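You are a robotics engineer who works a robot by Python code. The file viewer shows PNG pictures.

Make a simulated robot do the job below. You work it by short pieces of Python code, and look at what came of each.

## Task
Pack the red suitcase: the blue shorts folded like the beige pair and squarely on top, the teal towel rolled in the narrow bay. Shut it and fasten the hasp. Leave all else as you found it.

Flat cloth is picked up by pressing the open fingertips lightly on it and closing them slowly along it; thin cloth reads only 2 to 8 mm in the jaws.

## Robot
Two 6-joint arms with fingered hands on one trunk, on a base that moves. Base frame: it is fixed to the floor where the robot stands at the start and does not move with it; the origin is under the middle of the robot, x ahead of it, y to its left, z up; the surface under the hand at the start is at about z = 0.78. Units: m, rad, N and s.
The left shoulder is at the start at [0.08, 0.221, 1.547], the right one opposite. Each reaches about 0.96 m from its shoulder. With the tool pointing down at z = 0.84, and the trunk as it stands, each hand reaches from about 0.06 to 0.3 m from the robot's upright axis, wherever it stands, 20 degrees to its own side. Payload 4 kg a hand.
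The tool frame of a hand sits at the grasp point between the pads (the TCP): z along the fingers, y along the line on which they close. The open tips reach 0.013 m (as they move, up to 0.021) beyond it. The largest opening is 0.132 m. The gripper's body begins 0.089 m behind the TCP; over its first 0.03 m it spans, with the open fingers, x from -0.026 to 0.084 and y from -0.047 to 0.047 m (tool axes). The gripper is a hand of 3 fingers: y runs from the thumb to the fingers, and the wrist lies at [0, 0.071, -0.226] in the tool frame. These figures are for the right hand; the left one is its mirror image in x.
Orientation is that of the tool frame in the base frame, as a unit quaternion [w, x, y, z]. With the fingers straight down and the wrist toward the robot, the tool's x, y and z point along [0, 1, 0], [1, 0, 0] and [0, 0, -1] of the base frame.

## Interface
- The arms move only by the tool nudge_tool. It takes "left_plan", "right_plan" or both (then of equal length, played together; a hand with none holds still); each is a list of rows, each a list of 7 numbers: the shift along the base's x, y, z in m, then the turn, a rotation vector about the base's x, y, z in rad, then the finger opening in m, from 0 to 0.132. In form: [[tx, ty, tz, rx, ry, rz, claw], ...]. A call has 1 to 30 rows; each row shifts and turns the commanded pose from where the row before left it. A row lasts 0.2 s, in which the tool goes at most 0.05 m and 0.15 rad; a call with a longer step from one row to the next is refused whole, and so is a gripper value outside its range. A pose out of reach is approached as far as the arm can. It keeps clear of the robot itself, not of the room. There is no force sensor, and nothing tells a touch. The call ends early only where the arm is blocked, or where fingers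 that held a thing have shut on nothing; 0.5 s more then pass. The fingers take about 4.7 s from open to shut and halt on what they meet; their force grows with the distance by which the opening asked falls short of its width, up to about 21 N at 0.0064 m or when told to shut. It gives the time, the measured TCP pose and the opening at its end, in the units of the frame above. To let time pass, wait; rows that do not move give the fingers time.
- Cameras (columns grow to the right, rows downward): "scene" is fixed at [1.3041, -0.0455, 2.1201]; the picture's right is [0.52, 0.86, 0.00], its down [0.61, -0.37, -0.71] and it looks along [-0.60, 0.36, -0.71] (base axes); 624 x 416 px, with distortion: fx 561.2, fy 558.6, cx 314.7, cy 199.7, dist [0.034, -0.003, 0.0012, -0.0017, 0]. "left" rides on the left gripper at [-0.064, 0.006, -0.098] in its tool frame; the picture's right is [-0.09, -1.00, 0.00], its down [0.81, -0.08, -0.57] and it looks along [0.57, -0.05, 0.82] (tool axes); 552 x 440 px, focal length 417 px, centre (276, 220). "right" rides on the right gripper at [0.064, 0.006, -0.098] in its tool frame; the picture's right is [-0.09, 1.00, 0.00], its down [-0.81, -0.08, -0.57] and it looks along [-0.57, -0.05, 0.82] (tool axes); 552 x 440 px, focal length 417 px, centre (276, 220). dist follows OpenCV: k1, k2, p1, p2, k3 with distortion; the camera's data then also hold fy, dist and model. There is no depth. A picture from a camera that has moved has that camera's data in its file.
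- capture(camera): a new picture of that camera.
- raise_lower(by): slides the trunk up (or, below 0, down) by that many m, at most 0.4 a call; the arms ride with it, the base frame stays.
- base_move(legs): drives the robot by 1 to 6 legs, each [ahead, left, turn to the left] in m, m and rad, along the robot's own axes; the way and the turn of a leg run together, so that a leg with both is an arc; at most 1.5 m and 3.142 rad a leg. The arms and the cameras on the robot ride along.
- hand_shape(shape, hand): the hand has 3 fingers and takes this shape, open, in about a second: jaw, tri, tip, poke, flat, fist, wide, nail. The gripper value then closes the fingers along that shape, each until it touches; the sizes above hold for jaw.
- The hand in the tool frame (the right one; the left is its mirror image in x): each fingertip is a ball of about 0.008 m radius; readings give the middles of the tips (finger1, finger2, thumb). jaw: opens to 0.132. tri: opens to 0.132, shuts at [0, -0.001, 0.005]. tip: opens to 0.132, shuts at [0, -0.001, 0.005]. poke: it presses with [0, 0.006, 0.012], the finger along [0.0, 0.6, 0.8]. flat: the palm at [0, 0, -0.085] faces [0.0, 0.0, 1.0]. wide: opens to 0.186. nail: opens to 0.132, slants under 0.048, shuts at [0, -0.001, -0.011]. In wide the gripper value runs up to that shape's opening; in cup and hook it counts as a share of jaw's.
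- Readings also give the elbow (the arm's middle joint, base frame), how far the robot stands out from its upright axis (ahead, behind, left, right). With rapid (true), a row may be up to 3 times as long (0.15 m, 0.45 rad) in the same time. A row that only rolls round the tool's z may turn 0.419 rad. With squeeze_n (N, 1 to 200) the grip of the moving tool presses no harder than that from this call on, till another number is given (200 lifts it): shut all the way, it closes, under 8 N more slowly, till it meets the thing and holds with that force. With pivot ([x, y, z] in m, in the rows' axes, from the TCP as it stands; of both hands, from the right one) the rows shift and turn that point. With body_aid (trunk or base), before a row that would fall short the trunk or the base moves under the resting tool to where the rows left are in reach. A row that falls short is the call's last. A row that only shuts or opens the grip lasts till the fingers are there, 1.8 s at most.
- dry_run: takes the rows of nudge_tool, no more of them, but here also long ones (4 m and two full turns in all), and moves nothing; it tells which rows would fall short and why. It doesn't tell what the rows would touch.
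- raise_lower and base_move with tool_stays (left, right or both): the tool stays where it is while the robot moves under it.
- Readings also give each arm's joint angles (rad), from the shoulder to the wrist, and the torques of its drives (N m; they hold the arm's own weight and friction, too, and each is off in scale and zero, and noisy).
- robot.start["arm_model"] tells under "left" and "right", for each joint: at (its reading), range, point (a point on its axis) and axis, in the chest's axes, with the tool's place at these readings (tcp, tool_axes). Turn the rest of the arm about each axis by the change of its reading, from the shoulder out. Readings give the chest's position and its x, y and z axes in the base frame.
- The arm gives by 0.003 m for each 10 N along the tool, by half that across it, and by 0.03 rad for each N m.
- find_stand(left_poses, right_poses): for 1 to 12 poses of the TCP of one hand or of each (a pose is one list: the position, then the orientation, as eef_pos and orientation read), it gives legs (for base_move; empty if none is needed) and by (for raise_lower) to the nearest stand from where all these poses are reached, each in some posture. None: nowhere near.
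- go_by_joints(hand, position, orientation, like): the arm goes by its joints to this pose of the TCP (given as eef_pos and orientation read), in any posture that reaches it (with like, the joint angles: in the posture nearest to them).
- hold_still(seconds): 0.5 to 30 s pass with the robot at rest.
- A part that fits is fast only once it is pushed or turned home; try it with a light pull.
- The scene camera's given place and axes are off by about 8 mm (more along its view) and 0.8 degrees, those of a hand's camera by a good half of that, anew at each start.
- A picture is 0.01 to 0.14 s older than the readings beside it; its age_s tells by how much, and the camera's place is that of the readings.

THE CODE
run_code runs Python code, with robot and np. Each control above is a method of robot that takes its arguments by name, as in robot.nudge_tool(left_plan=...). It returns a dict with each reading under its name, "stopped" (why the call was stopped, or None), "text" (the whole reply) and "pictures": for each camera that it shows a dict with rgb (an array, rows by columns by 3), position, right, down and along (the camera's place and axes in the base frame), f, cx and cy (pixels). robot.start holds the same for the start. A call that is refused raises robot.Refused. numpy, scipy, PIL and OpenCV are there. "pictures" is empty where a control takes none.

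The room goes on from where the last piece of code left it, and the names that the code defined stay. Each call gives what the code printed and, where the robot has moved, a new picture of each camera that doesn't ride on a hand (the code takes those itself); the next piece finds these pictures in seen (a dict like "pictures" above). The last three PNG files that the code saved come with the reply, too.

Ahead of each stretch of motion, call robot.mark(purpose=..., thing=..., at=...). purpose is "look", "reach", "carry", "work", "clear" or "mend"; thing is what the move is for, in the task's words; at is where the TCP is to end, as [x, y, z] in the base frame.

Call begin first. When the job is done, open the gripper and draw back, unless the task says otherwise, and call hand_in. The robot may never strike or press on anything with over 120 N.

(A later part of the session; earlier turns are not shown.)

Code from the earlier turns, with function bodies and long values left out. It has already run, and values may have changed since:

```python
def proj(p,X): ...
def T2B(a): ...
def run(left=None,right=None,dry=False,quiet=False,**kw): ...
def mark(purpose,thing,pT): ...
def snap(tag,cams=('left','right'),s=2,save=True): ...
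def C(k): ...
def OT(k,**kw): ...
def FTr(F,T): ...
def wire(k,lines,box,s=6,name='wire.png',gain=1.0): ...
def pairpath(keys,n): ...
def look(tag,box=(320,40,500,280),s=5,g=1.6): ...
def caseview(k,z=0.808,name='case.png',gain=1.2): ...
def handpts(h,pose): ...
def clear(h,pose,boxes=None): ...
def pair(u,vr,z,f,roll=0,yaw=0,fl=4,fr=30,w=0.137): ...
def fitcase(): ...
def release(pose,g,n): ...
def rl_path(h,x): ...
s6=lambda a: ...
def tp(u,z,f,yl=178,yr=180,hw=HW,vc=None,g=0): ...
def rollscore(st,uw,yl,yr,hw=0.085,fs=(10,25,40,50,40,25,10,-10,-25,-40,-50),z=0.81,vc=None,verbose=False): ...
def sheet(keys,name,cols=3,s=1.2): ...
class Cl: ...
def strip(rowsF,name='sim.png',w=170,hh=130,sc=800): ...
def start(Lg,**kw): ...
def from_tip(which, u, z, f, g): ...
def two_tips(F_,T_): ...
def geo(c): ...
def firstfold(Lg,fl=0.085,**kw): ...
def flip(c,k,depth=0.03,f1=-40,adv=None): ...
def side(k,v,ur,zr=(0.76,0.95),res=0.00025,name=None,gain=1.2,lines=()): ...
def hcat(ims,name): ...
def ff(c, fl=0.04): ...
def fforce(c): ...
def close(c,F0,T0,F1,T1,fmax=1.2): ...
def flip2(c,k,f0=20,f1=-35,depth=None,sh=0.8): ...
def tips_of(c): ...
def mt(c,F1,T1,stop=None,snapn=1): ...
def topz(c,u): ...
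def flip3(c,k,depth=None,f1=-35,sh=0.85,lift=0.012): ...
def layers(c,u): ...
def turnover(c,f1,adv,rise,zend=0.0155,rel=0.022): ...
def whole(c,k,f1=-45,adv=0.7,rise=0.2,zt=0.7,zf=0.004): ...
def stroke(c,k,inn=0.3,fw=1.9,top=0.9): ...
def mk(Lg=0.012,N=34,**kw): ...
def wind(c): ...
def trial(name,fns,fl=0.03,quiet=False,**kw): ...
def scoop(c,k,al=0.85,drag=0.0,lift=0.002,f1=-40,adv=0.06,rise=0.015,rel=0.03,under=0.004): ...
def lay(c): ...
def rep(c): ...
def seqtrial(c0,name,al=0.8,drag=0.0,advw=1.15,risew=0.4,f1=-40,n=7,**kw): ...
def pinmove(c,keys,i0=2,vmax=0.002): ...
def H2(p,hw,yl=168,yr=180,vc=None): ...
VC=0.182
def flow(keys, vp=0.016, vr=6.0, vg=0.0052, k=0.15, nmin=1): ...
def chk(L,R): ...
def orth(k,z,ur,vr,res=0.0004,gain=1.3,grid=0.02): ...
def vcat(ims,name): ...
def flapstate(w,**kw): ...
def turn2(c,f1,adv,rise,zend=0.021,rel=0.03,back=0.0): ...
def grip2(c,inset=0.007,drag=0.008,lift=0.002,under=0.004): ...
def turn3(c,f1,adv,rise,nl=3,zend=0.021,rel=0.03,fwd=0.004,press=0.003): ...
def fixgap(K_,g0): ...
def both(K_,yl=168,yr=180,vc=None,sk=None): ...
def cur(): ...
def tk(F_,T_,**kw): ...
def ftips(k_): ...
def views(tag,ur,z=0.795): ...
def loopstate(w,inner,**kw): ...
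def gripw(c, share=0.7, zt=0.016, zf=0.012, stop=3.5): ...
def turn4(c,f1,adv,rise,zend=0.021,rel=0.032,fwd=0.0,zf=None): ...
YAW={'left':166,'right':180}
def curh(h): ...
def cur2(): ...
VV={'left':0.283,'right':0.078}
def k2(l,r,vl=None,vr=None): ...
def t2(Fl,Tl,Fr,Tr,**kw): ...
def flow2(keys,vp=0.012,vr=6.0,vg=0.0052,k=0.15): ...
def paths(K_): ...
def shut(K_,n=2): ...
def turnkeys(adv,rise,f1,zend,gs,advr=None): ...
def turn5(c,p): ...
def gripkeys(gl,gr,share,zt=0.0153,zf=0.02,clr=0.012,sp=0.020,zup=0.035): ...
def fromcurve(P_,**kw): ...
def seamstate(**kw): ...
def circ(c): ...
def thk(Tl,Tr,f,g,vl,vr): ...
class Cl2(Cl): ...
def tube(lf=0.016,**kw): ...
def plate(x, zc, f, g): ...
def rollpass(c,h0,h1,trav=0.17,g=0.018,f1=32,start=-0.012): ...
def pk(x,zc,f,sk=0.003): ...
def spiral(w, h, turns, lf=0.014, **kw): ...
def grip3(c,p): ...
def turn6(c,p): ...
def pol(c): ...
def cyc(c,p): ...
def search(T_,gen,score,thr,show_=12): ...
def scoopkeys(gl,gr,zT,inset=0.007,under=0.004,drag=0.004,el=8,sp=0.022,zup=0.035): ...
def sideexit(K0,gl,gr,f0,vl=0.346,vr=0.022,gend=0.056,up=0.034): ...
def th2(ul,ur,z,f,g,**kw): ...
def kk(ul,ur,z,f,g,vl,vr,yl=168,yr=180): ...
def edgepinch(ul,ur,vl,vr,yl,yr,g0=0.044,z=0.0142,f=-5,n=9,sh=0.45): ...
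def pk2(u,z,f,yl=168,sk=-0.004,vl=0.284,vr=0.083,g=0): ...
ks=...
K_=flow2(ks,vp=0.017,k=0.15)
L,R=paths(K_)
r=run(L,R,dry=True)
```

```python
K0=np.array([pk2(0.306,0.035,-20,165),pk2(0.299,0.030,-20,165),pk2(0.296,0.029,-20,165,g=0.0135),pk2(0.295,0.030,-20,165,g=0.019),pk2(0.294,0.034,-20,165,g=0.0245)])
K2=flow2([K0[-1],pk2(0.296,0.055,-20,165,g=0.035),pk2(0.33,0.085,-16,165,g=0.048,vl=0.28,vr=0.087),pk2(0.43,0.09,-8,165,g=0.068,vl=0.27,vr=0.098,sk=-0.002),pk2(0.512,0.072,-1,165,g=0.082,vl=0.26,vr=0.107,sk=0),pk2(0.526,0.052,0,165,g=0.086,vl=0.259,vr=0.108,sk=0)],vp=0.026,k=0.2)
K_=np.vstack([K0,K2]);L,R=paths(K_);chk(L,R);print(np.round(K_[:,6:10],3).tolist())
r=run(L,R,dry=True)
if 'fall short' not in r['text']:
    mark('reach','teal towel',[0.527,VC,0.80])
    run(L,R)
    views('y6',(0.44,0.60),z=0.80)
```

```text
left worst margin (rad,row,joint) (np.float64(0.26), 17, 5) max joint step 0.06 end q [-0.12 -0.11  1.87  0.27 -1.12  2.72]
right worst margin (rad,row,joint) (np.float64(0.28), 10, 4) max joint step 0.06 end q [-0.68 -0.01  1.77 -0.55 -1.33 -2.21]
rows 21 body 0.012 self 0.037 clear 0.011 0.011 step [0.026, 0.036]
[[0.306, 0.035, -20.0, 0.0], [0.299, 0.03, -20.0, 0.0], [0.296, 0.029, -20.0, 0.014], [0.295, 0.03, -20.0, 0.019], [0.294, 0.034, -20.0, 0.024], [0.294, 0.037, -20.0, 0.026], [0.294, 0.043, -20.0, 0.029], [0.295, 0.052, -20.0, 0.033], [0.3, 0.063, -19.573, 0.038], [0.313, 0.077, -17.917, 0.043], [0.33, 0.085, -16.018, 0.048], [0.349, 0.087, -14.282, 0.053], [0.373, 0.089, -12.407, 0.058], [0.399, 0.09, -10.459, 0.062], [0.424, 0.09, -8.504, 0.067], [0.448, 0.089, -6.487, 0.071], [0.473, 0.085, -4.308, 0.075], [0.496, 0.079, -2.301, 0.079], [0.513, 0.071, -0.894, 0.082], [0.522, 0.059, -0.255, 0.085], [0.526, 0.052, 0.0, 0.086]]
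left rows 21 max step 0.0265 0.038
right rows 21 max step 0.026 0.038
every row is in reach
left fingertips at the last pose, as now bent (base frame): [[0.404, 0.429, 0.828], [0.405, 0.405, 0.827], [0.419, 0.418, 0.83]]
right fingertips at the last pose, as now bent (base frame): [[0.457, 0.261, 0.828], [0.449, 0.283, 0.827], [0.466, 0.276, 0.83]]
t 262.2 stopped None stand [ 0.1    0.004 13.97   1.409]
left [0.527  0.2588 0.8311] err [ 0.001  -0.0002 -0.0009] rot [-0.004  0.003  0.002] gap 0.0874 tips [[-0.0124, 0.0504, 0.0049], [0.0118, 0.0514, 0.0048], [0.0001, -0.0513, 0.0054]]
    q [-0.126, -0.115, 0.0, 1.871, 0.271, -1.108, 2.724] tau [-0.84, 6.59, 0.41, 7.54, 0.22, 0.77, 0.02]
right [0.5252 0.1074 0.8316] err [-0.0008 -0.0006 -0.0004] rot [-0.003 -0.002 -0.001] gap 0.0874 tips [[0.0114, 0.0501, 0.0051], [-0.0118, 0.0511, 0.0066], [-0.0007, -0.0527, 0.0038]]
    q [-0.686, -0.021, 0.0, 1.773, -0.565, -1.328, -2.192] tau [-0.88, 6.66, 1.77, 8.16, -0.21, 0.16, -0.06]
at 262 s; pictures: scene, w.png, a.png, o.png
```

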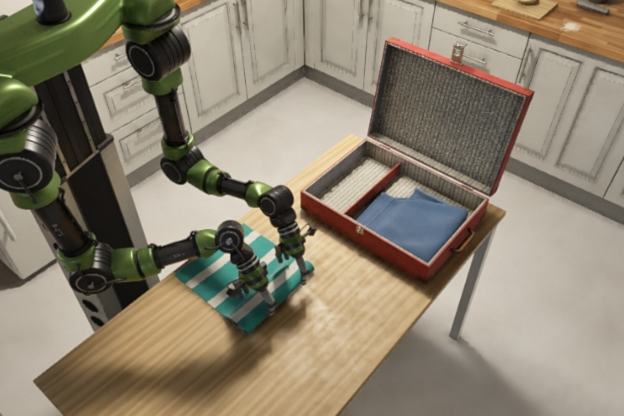

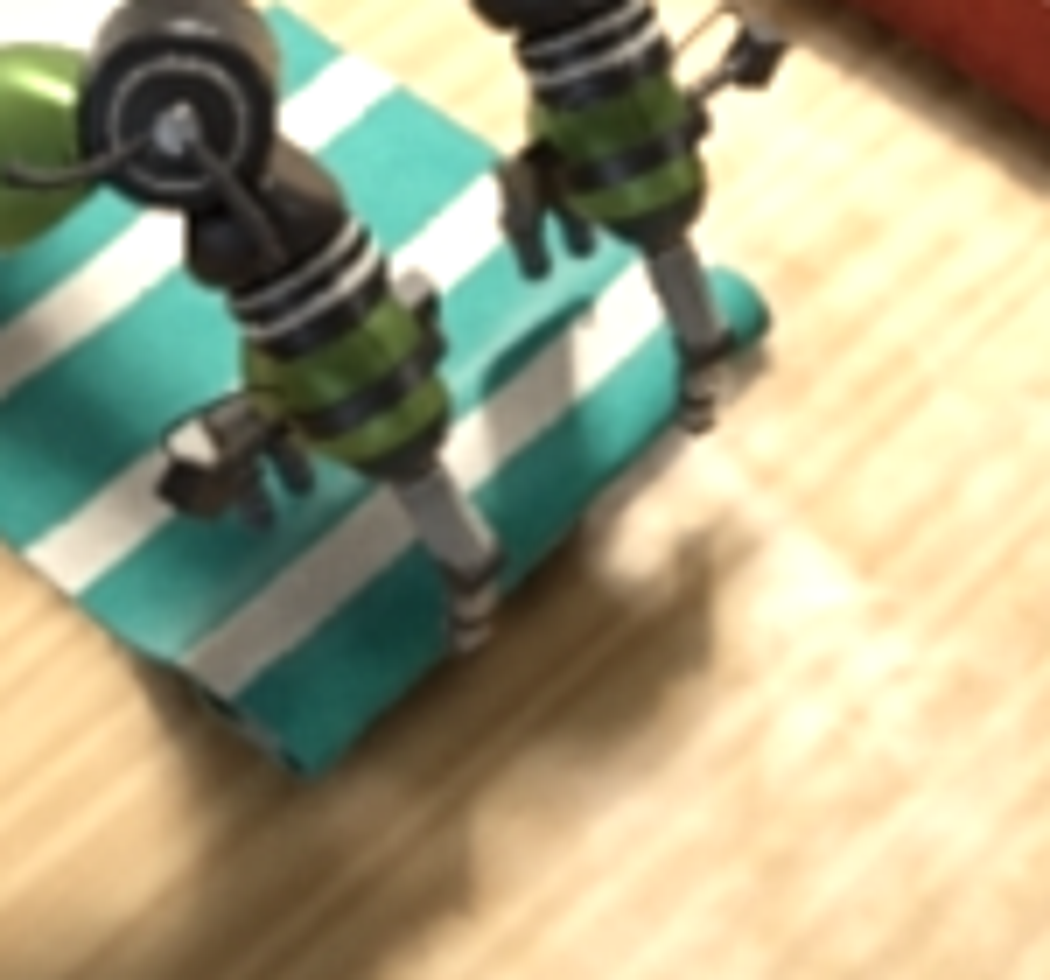

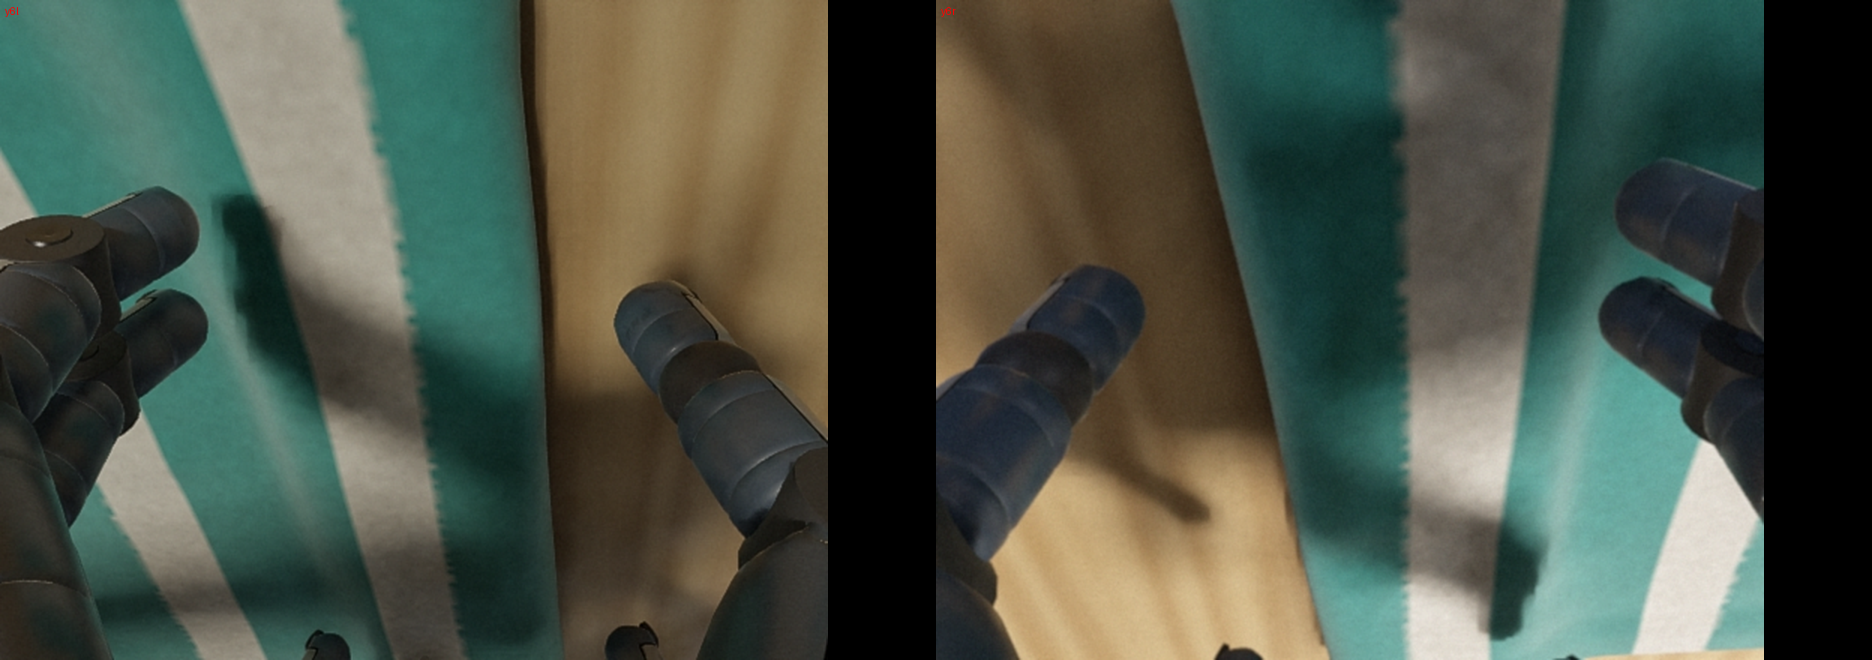

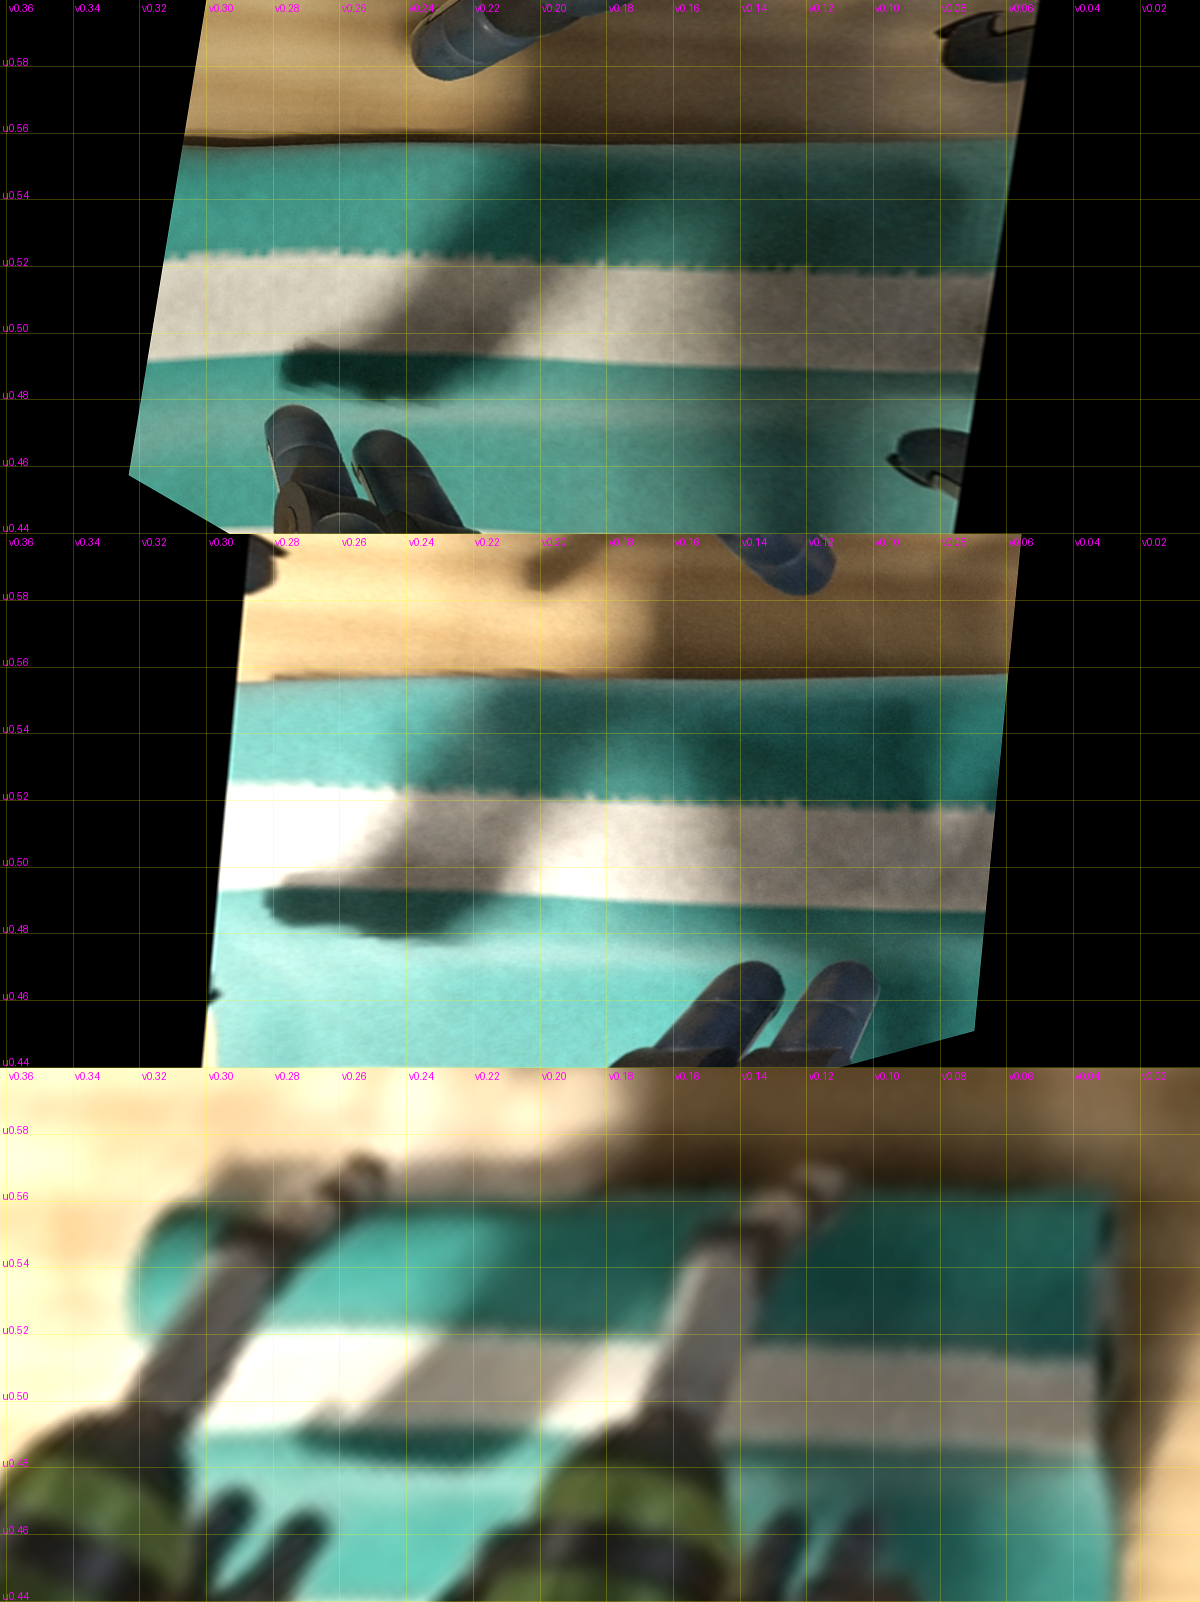

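```python
VV.update(left=0.259,right=0.108);YAW.update(left=167,right=180)
def tt(F_,T_,dl=0.0): return t2((F_[0]+dl,F_[1]),(T_[0]+dl,T_[1]),F_,T_)
K1=flow2([cur2(),tt((0.469,0.030),(0.571,0.030)),tt((0.470,0.0150),(0.570,0.0135))],vp=0.009,k=0.25)
K2=flow2([tt((0.470,0.0150),(0.570,0.0135)),tt((0.481,0.0150),(0.559,0.0130)),tt((0.492,0.021),(0.548,0.018)),tt((0.503,0.030),(0.537,0.027))],vg=0.0052,k=0.01)
K_=np.vstack([K1,K2]);L,R=paths(K_);chk(L,R);print(np.round(K_[:,6:10],4).tolist())
r=run(L,R,dry=True)
if 'fall short' not in r['text']:
    run(L,R)
    views('y7',(0.45,0.59),z=0.81)
```

```text
left worst margin (rad,row,joint) (np.float64(0.22), 18, 5) max joint step 0.02 end q [-0.13 -0.08  1.8   0.23 -1.15  2.78]
right worst margin (rad,row,joint) (np.float64(0.67), 18, 4) max joint step 0.02 end q [-0.65  0.01  1.71 -0.48 -1.33 -2.23]
rows 19 body 0.009 self 0.033 clear 0.005 0.005 step [0.007, 0.017]
[[0.5244, 0.0489, 0.0, 0.086], [0.5215, 0.0425, 0.0, 0.086], [0.52, 0.0358, 0.0, 0.086], [0.52, 0.0291, -0.1427, 0.0857], [0.52, 0.0221, -0.5952, 0.0846], [0.5201, 0.0187, -0.8594, 0.084], [0.5201, 0.0186, -0.921, 0.0789], [0.5201, 0.0185, -1.0426, 0.0739], [0.5201, 0.0185, -1.2078, 0.0688], [0.5201, 0.0185, -1.4003, 0.0637], [0.5201, 0.0187, -1.631, 0.0587], [0.5202, 0.0197, -1.9621, 0.0536], [0.5202, 0.0212, -2.3607, 0.0485], [0.5202, 0.0229, -2.7866, 0.0435], [0.5203, 0.0245, -3.2029, 0.0384], [0.5203, 0.0263, -3.6306, 0.0333], [0.5203, 0.0283, -4.0807, 0.0283], [0.5204, 0.0306, -4.5518, 0.0232], [0.5204, 0.033, -5.0425, 0.0181]]
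left rows 19 max step 0.0071 0.017
right rows 19 max step 0.0071 0.009
every row is in reach
left fingertips at the last pose, as now bent (base frame): [[0.356, 0.422, 0.811], [0.357, 0.398, 0.812], [0.458, 0.421, 0.803]]
right fingertips at the last pose, as now bent (base frame): [[0.412, 0.245, 0.812], [0.403, 0.267, 0.811], [0.504, 0.289, 0.804]]
t 266.5 stopped None stand [ 0.101  0.004 13.97   1.409]
left [0.5207 0.2592 0.8115] err [ 0.0003  0.0002 -0.0015] rot [-0.002  0.002  0.001] gap 0.0188 tips [[-0.0124, 0.0137, 0.0042], [0.0124, 0.0137, 0.004], [0.0001, -0.0133, 0.0016]]
    q [-0.136, -0.084, 0.0, 1.798, 0.227, -1.141, 2.782] tau [0.18, 8.56, -0.08, 7.64, -0.15, 0.53, -0.14]
right [0.5198 0.1083 0.8119] err [-0.0006  0.0003 -0.0011] rot [-0.001 -0.003 -0.001] gap 0.0198 tips [[0.012, 0.0153, 0.0047], [-0.0117, 0.0151, 0.0043], [0.0002, -0.0113, 0.0007]]
    q [-0.658, 0.0, 0.0, 1.707, -0.487, -1.325, -2.211] tau [-0.57, 7.49, 1.58, 8.61, -0.25, -0.16, -0.19]
at 267 s; pictures: scene, w.png, a.png, o.png
```

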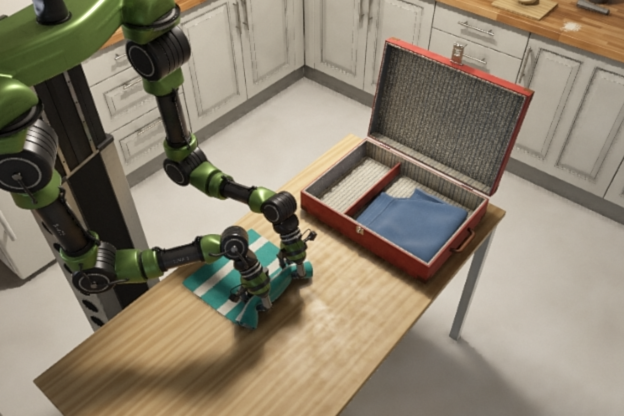

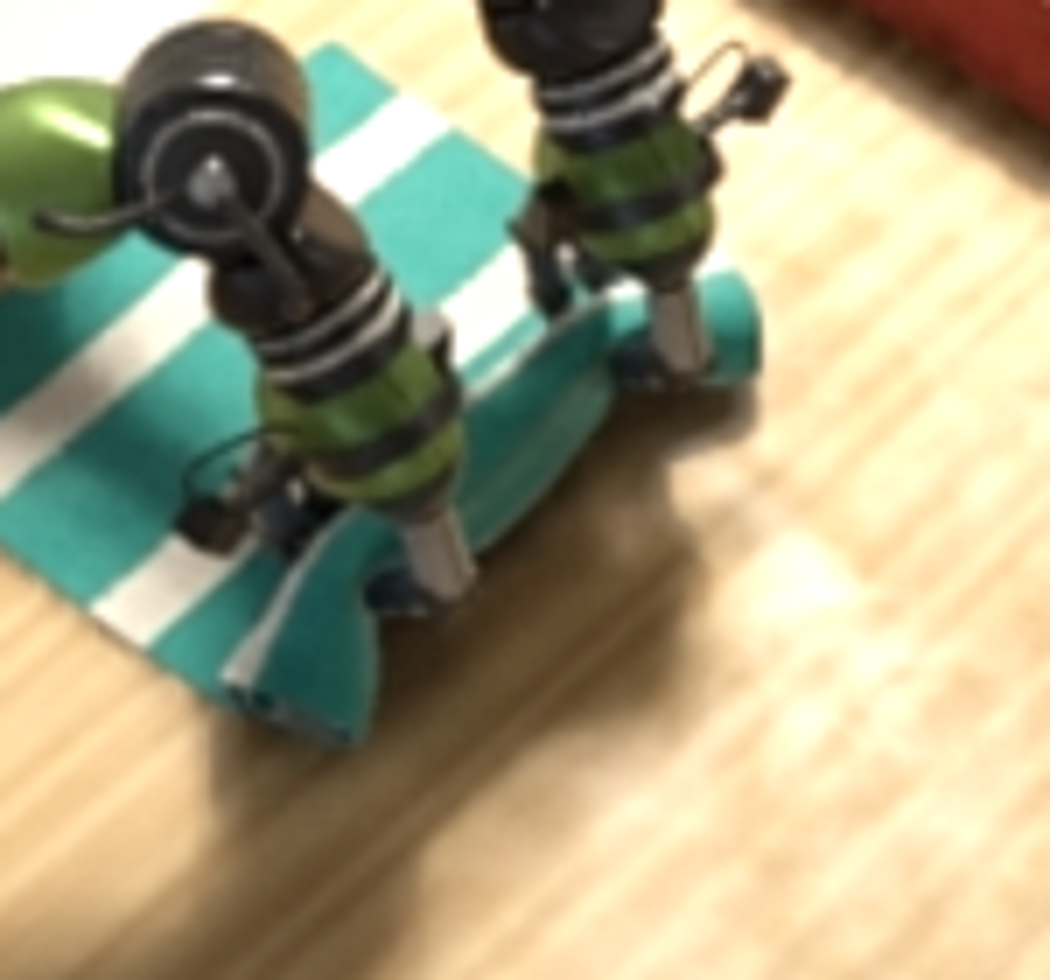

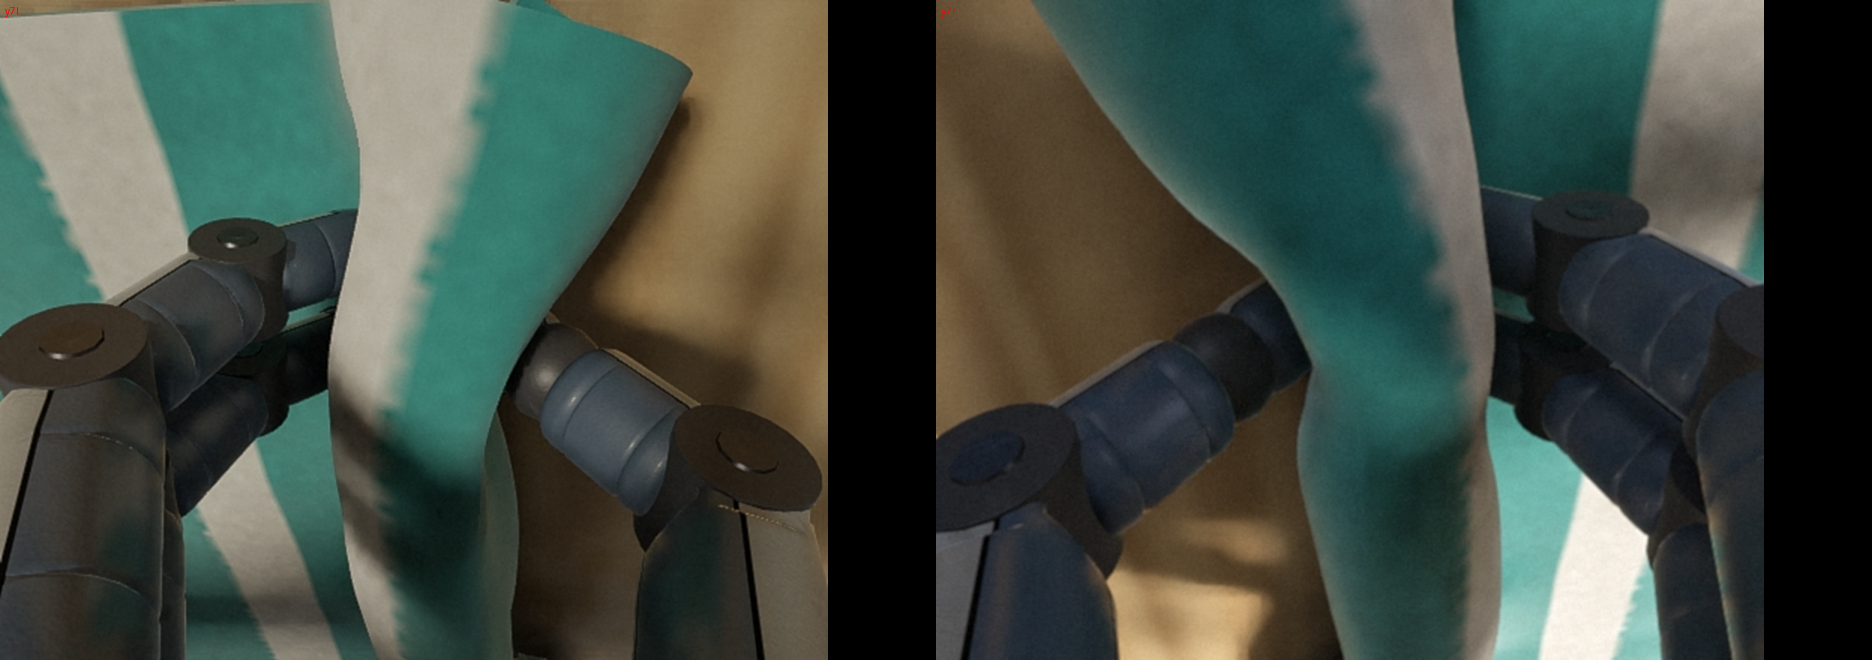

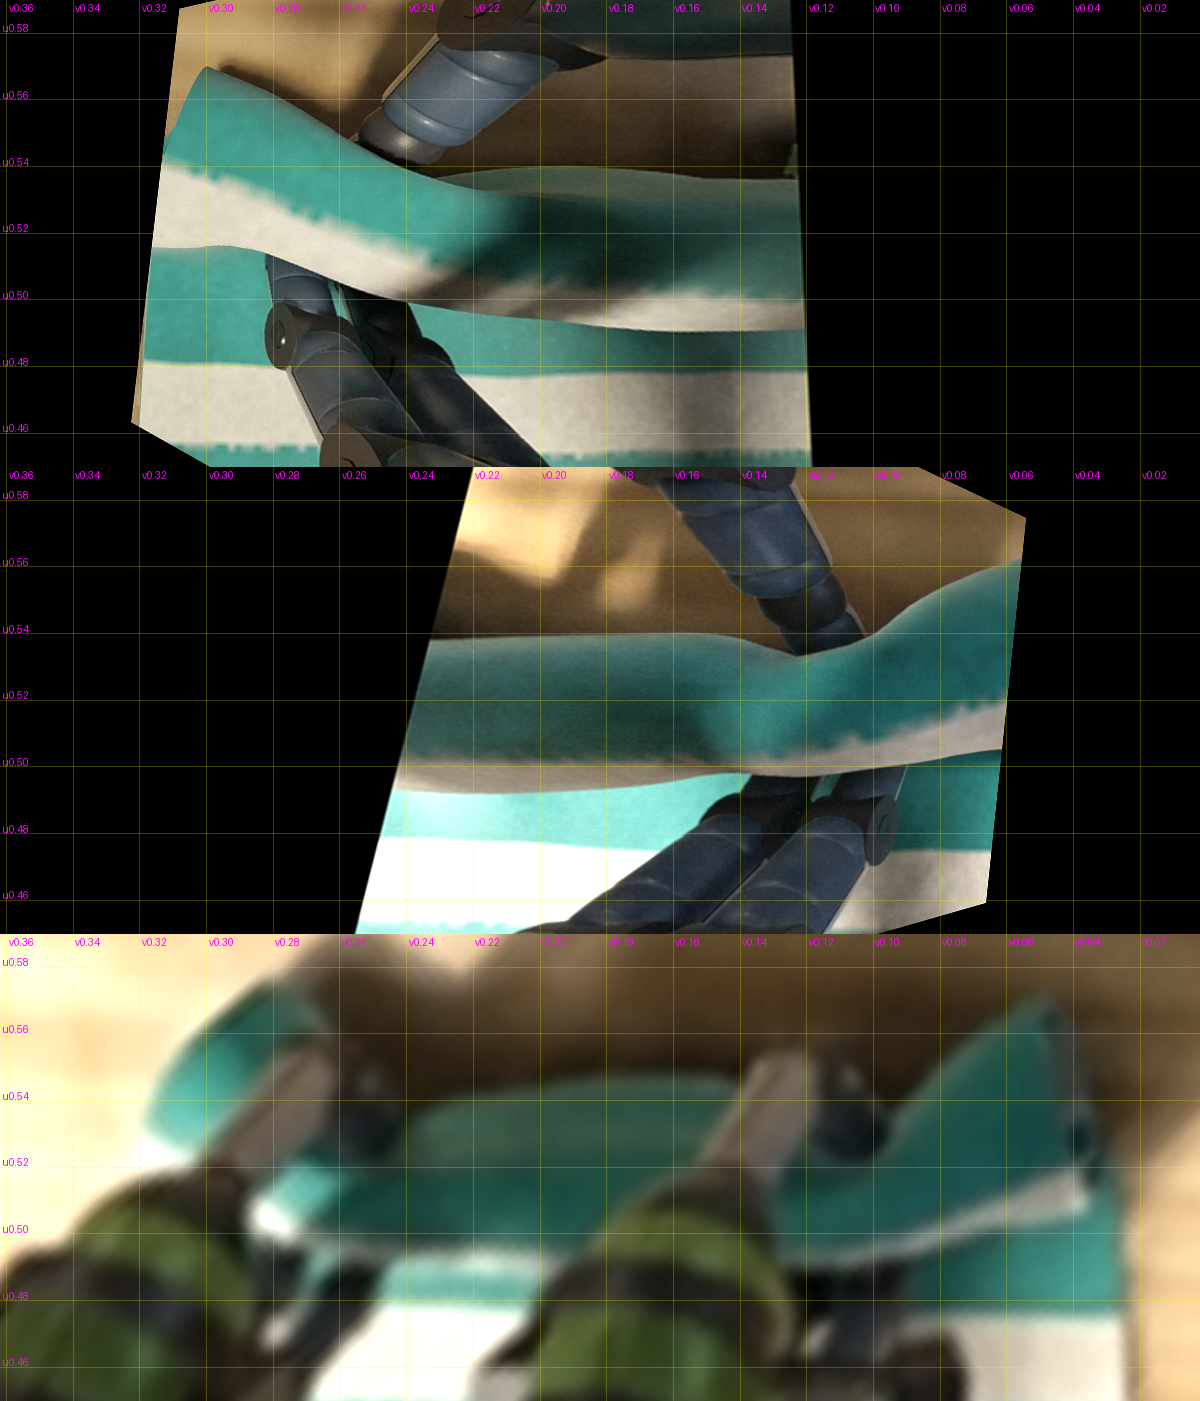

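```python
def pb(u,z,f,g=0,yl=167): return kk(u,u,z,f,g,0.259,0.108,yl,180)
c0=cur2();e=list(c0);e[3]=e[9]=0
K_=np.vstack([[e],flow2([e,pb(0.535,0.08,-2),pb(0.60,0.19,6,yl=166),pb(0.665,0.255,9,yl=166)],vp=0.02,k=0.25)]);L,R=paths(K_);chk(L,R)
r=run(L,R,dry=True)
if 'fall short' not in r['text']:
    mark('work','teal towel',[0.43,VC,0.81])
    run(L,R,squeeze_n=8)
    snap('y8',cams=('left','right','scene'),save=False);sheet(['y8l','y8r'],'a.png',cols=2,s=1.5)
    c_=proj(C('y8s'),T2B(np.array([[0.65,VC,0.92]])))[0].astype(int)
    wire('y8s',[],(c_[0]-90,c_[1]-90,c_[0]+90,c_[1]+90),s=6,name='w.png',gain=1.3)
    side('y8s',0.041,(0.56,0.76),(0.76,1.10),res=0.0004,name='o.png',gain=1.4)
```

```text
left worst margin (rad,row,joint) (np.float64(0.14), 17, 5) max joint step 0.04 end q [-0.15  0.32  1.93  0.23 -1.43  2.86]
right worst margin (rad,row,joint) (np.float64(0.41), 18, 5) max joint step 0.04 end q [-0.49  0.33  1.91 -0.53 -1.54 -2.59]
rows 19 body 0.006 self 0.028 clear 0.019 0.019 step [0.017, 0.021]
left rows 19 max step 0.0185 0.022
right rows 19 max step 0.0185 0.022
every row is in reach
left fingertips at the last pose, as now bent (base frame): [[0.528, 0.474, 1.027], [0.529, 0.45, 1.026], [0.558, 0.465, 1.033]]
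right fingertips at the last pose, as now bent (base frame): [[0.581, 0.304, 1.027], [0.574, 0.327, 1.027], [0.604, 0.324, 1.034]]
t 271.4 stopped None stand [ 0.102  0.005 13.97   1.409]
left [0.6658 0.2589 1.034 ] err [ 0.0008 -0.0001 -0.001 ] rot [-0.004  0.005  0.003] gap 0.0145 tips [[-0.0118, 0.013, 0.005], [0.012, 0.0145, 0.0049], [-0.0003, -0.0151, 0.0029]]
    q [-0.157, 0.307, 0.0, 1.941, 0.223, -1.426, 2.864] tau [0.3, 15.1, 0.12, 6.55, -0.07, 0.85, -0.13]
right [0.6643 0.108  1.0346] err [-0.0007 -0.     -0.0004] rot [-0.003  0.003 -0.002] gap 0.0145 tips [[0.0122, 0.0137, 0.0042], [-0.012, 0.0129, 0.0046], [-0.0002, -0.0136, 0.0033]]
    q [-0.497, 0.314, 0.0, 1.929, -0.538, -1.545, -2.587] tau [-0.35, 13.21, 1.68, 7.79, -0.2, 0.44, -0.17]
at 272 s; pictures: scene, a.png, w.png, o.png
```

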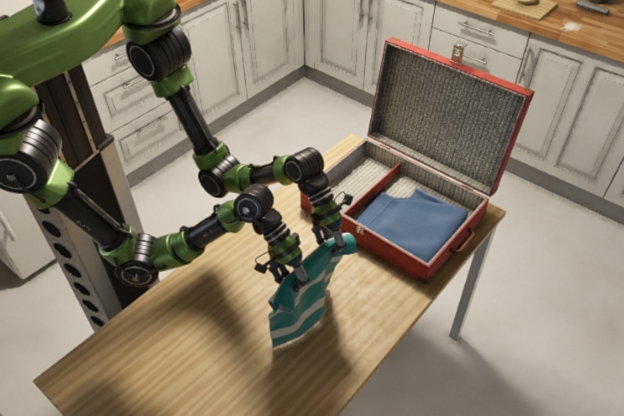

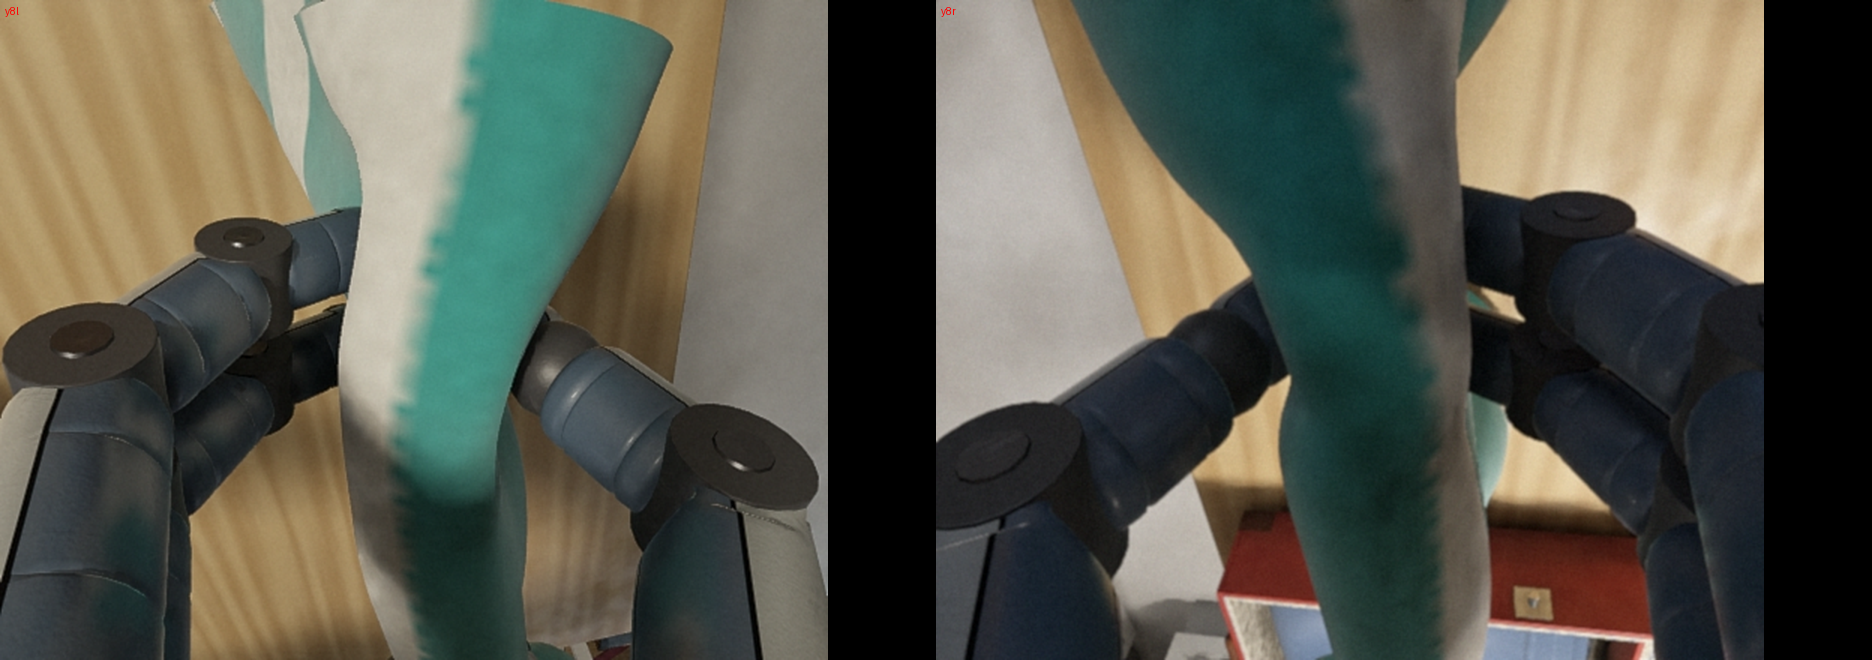

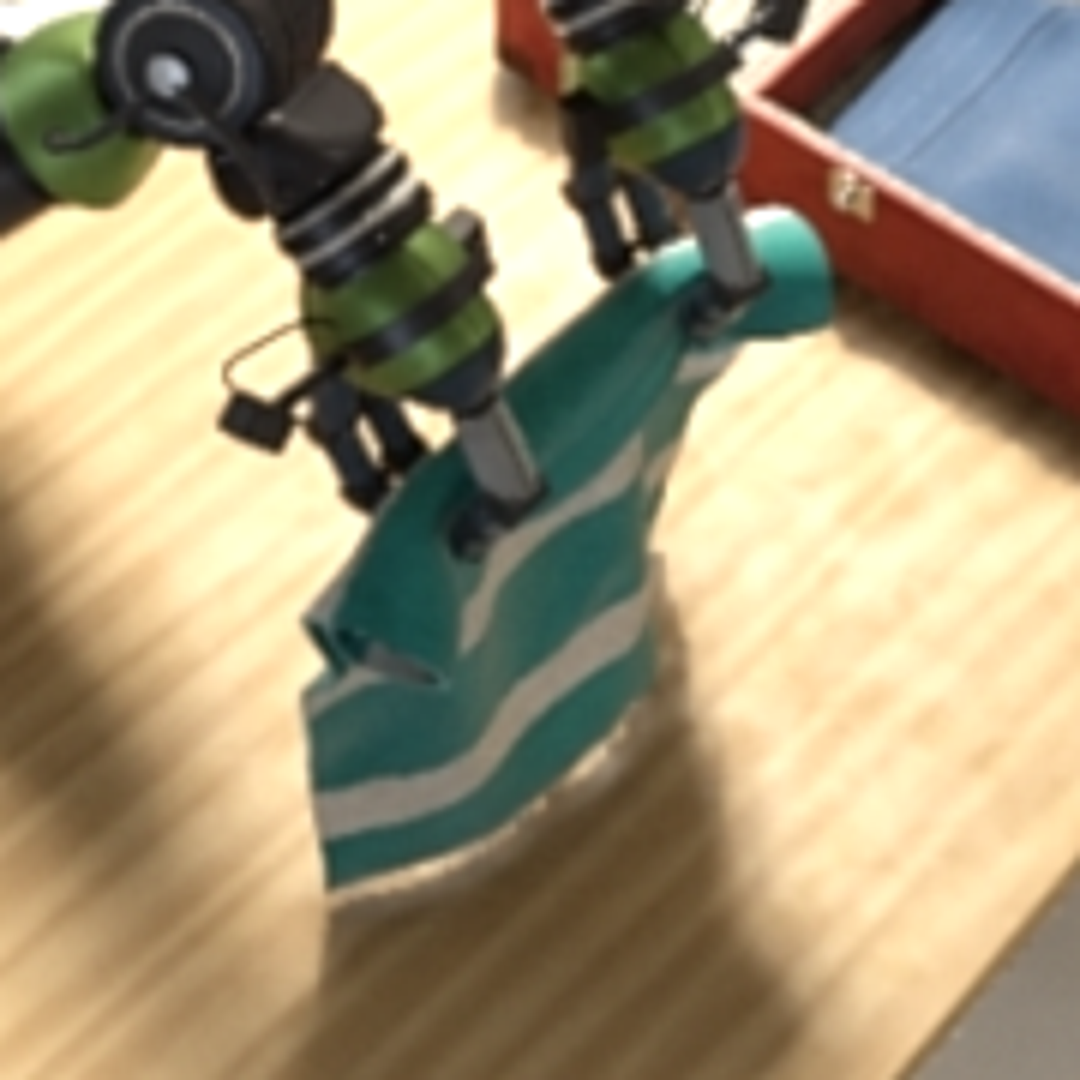

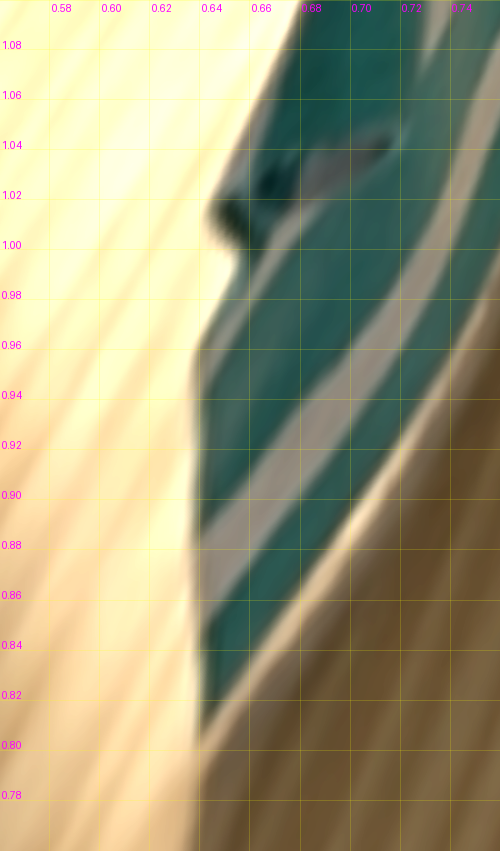

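```python
ks=[cur2(),pb(0.645,0.235,8,yl=166),pb(0.60,0.209,6,yl=166),pb(0.54,0.160,1,yl=166),pb(0.48,0.100,-5,yl=166),pb(0.44,0.058,-10,yl=166),pb(0.420,0.039,-13,yl=166)]
K_=flow2(ks,vp=0.018,k=0.15);L,R=paths(K_);chk(L,R)
r=run(L,R,dry=True)
if 'fall short' not in r['text']:
    run(L,R)
    views('y9',(0.36,0.52),z=0.81)
```

```text
left worst margin (rad,row,joint) (np.float64(0.14), 0, 5) max joint step 0.04 end q [-0.1  -0.26  2.    0.22 -1.32  2.77]
right worst margin (rad,row,joint) (np.float64(0.42), 0, 5) max joint step 0.03 end q [-0.8  -0.09  1.85 -0.4  -1.51 -2.12]
rows 22 body 0.003 self 0.028 clear 0.024 0.024 step [0.014, 0.026]
left rows 22 max step 0.0169 0.027
right rows 22 max step 0.0169 0.027
every row is in reach
left fingertips at the last pose, as now bent (base frame): [[0.297, 0.393, 0.815], [0.298, 0.369, 0.817], [0.326, 0.384, 0.812]]
right fingertips at the last pose, as now bent (base frame): [[0.35, 0.223, 0.817], [0.343, 0.246, 0.817], [0.372, 0.244, 0.812]]
t 279.0 stopped None stand [ 0.1    0.004 13.97   1.409]
left [0.4201 0.2589 0.8178] err [ 0.0001 -0.0001 -0.0012] rot [-0.006 -0.     0.004] gap 0.0129 tips [[-0.0114, 0.015, 0.0054], [0.0119, 0.0152, 0.0044], [-0.0001, -0.0123, 0.002]]
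    q [-0.103, -0.264, 0.0, 1.991, 0.229, -1.3, 2.768] tau [-0.21, 3.32, 0.07, 6.77, -0.28, 0.47, -0.05]
right [0.4187 0.1081 0.8184] err [-0.0013  0.0001 -0.0006] rot [-0.004 -0.003 -0.   ] gap 0.0139 tips [[0.0126, 0.0149, 0.0046], [-0.0128, 0.0137, 0.0048], [-0.0004, -0.0115, 0.0022]]
    q [-0.812, -0.098, 0.0, 1.843, -0.412, -1.506, -2.11] tau [-1.13, 4.47, 1.8, 8.18, 0.01, -0.19, -0.1]
at 279 s; pictures: scene, w.png, a.png, o.png
```

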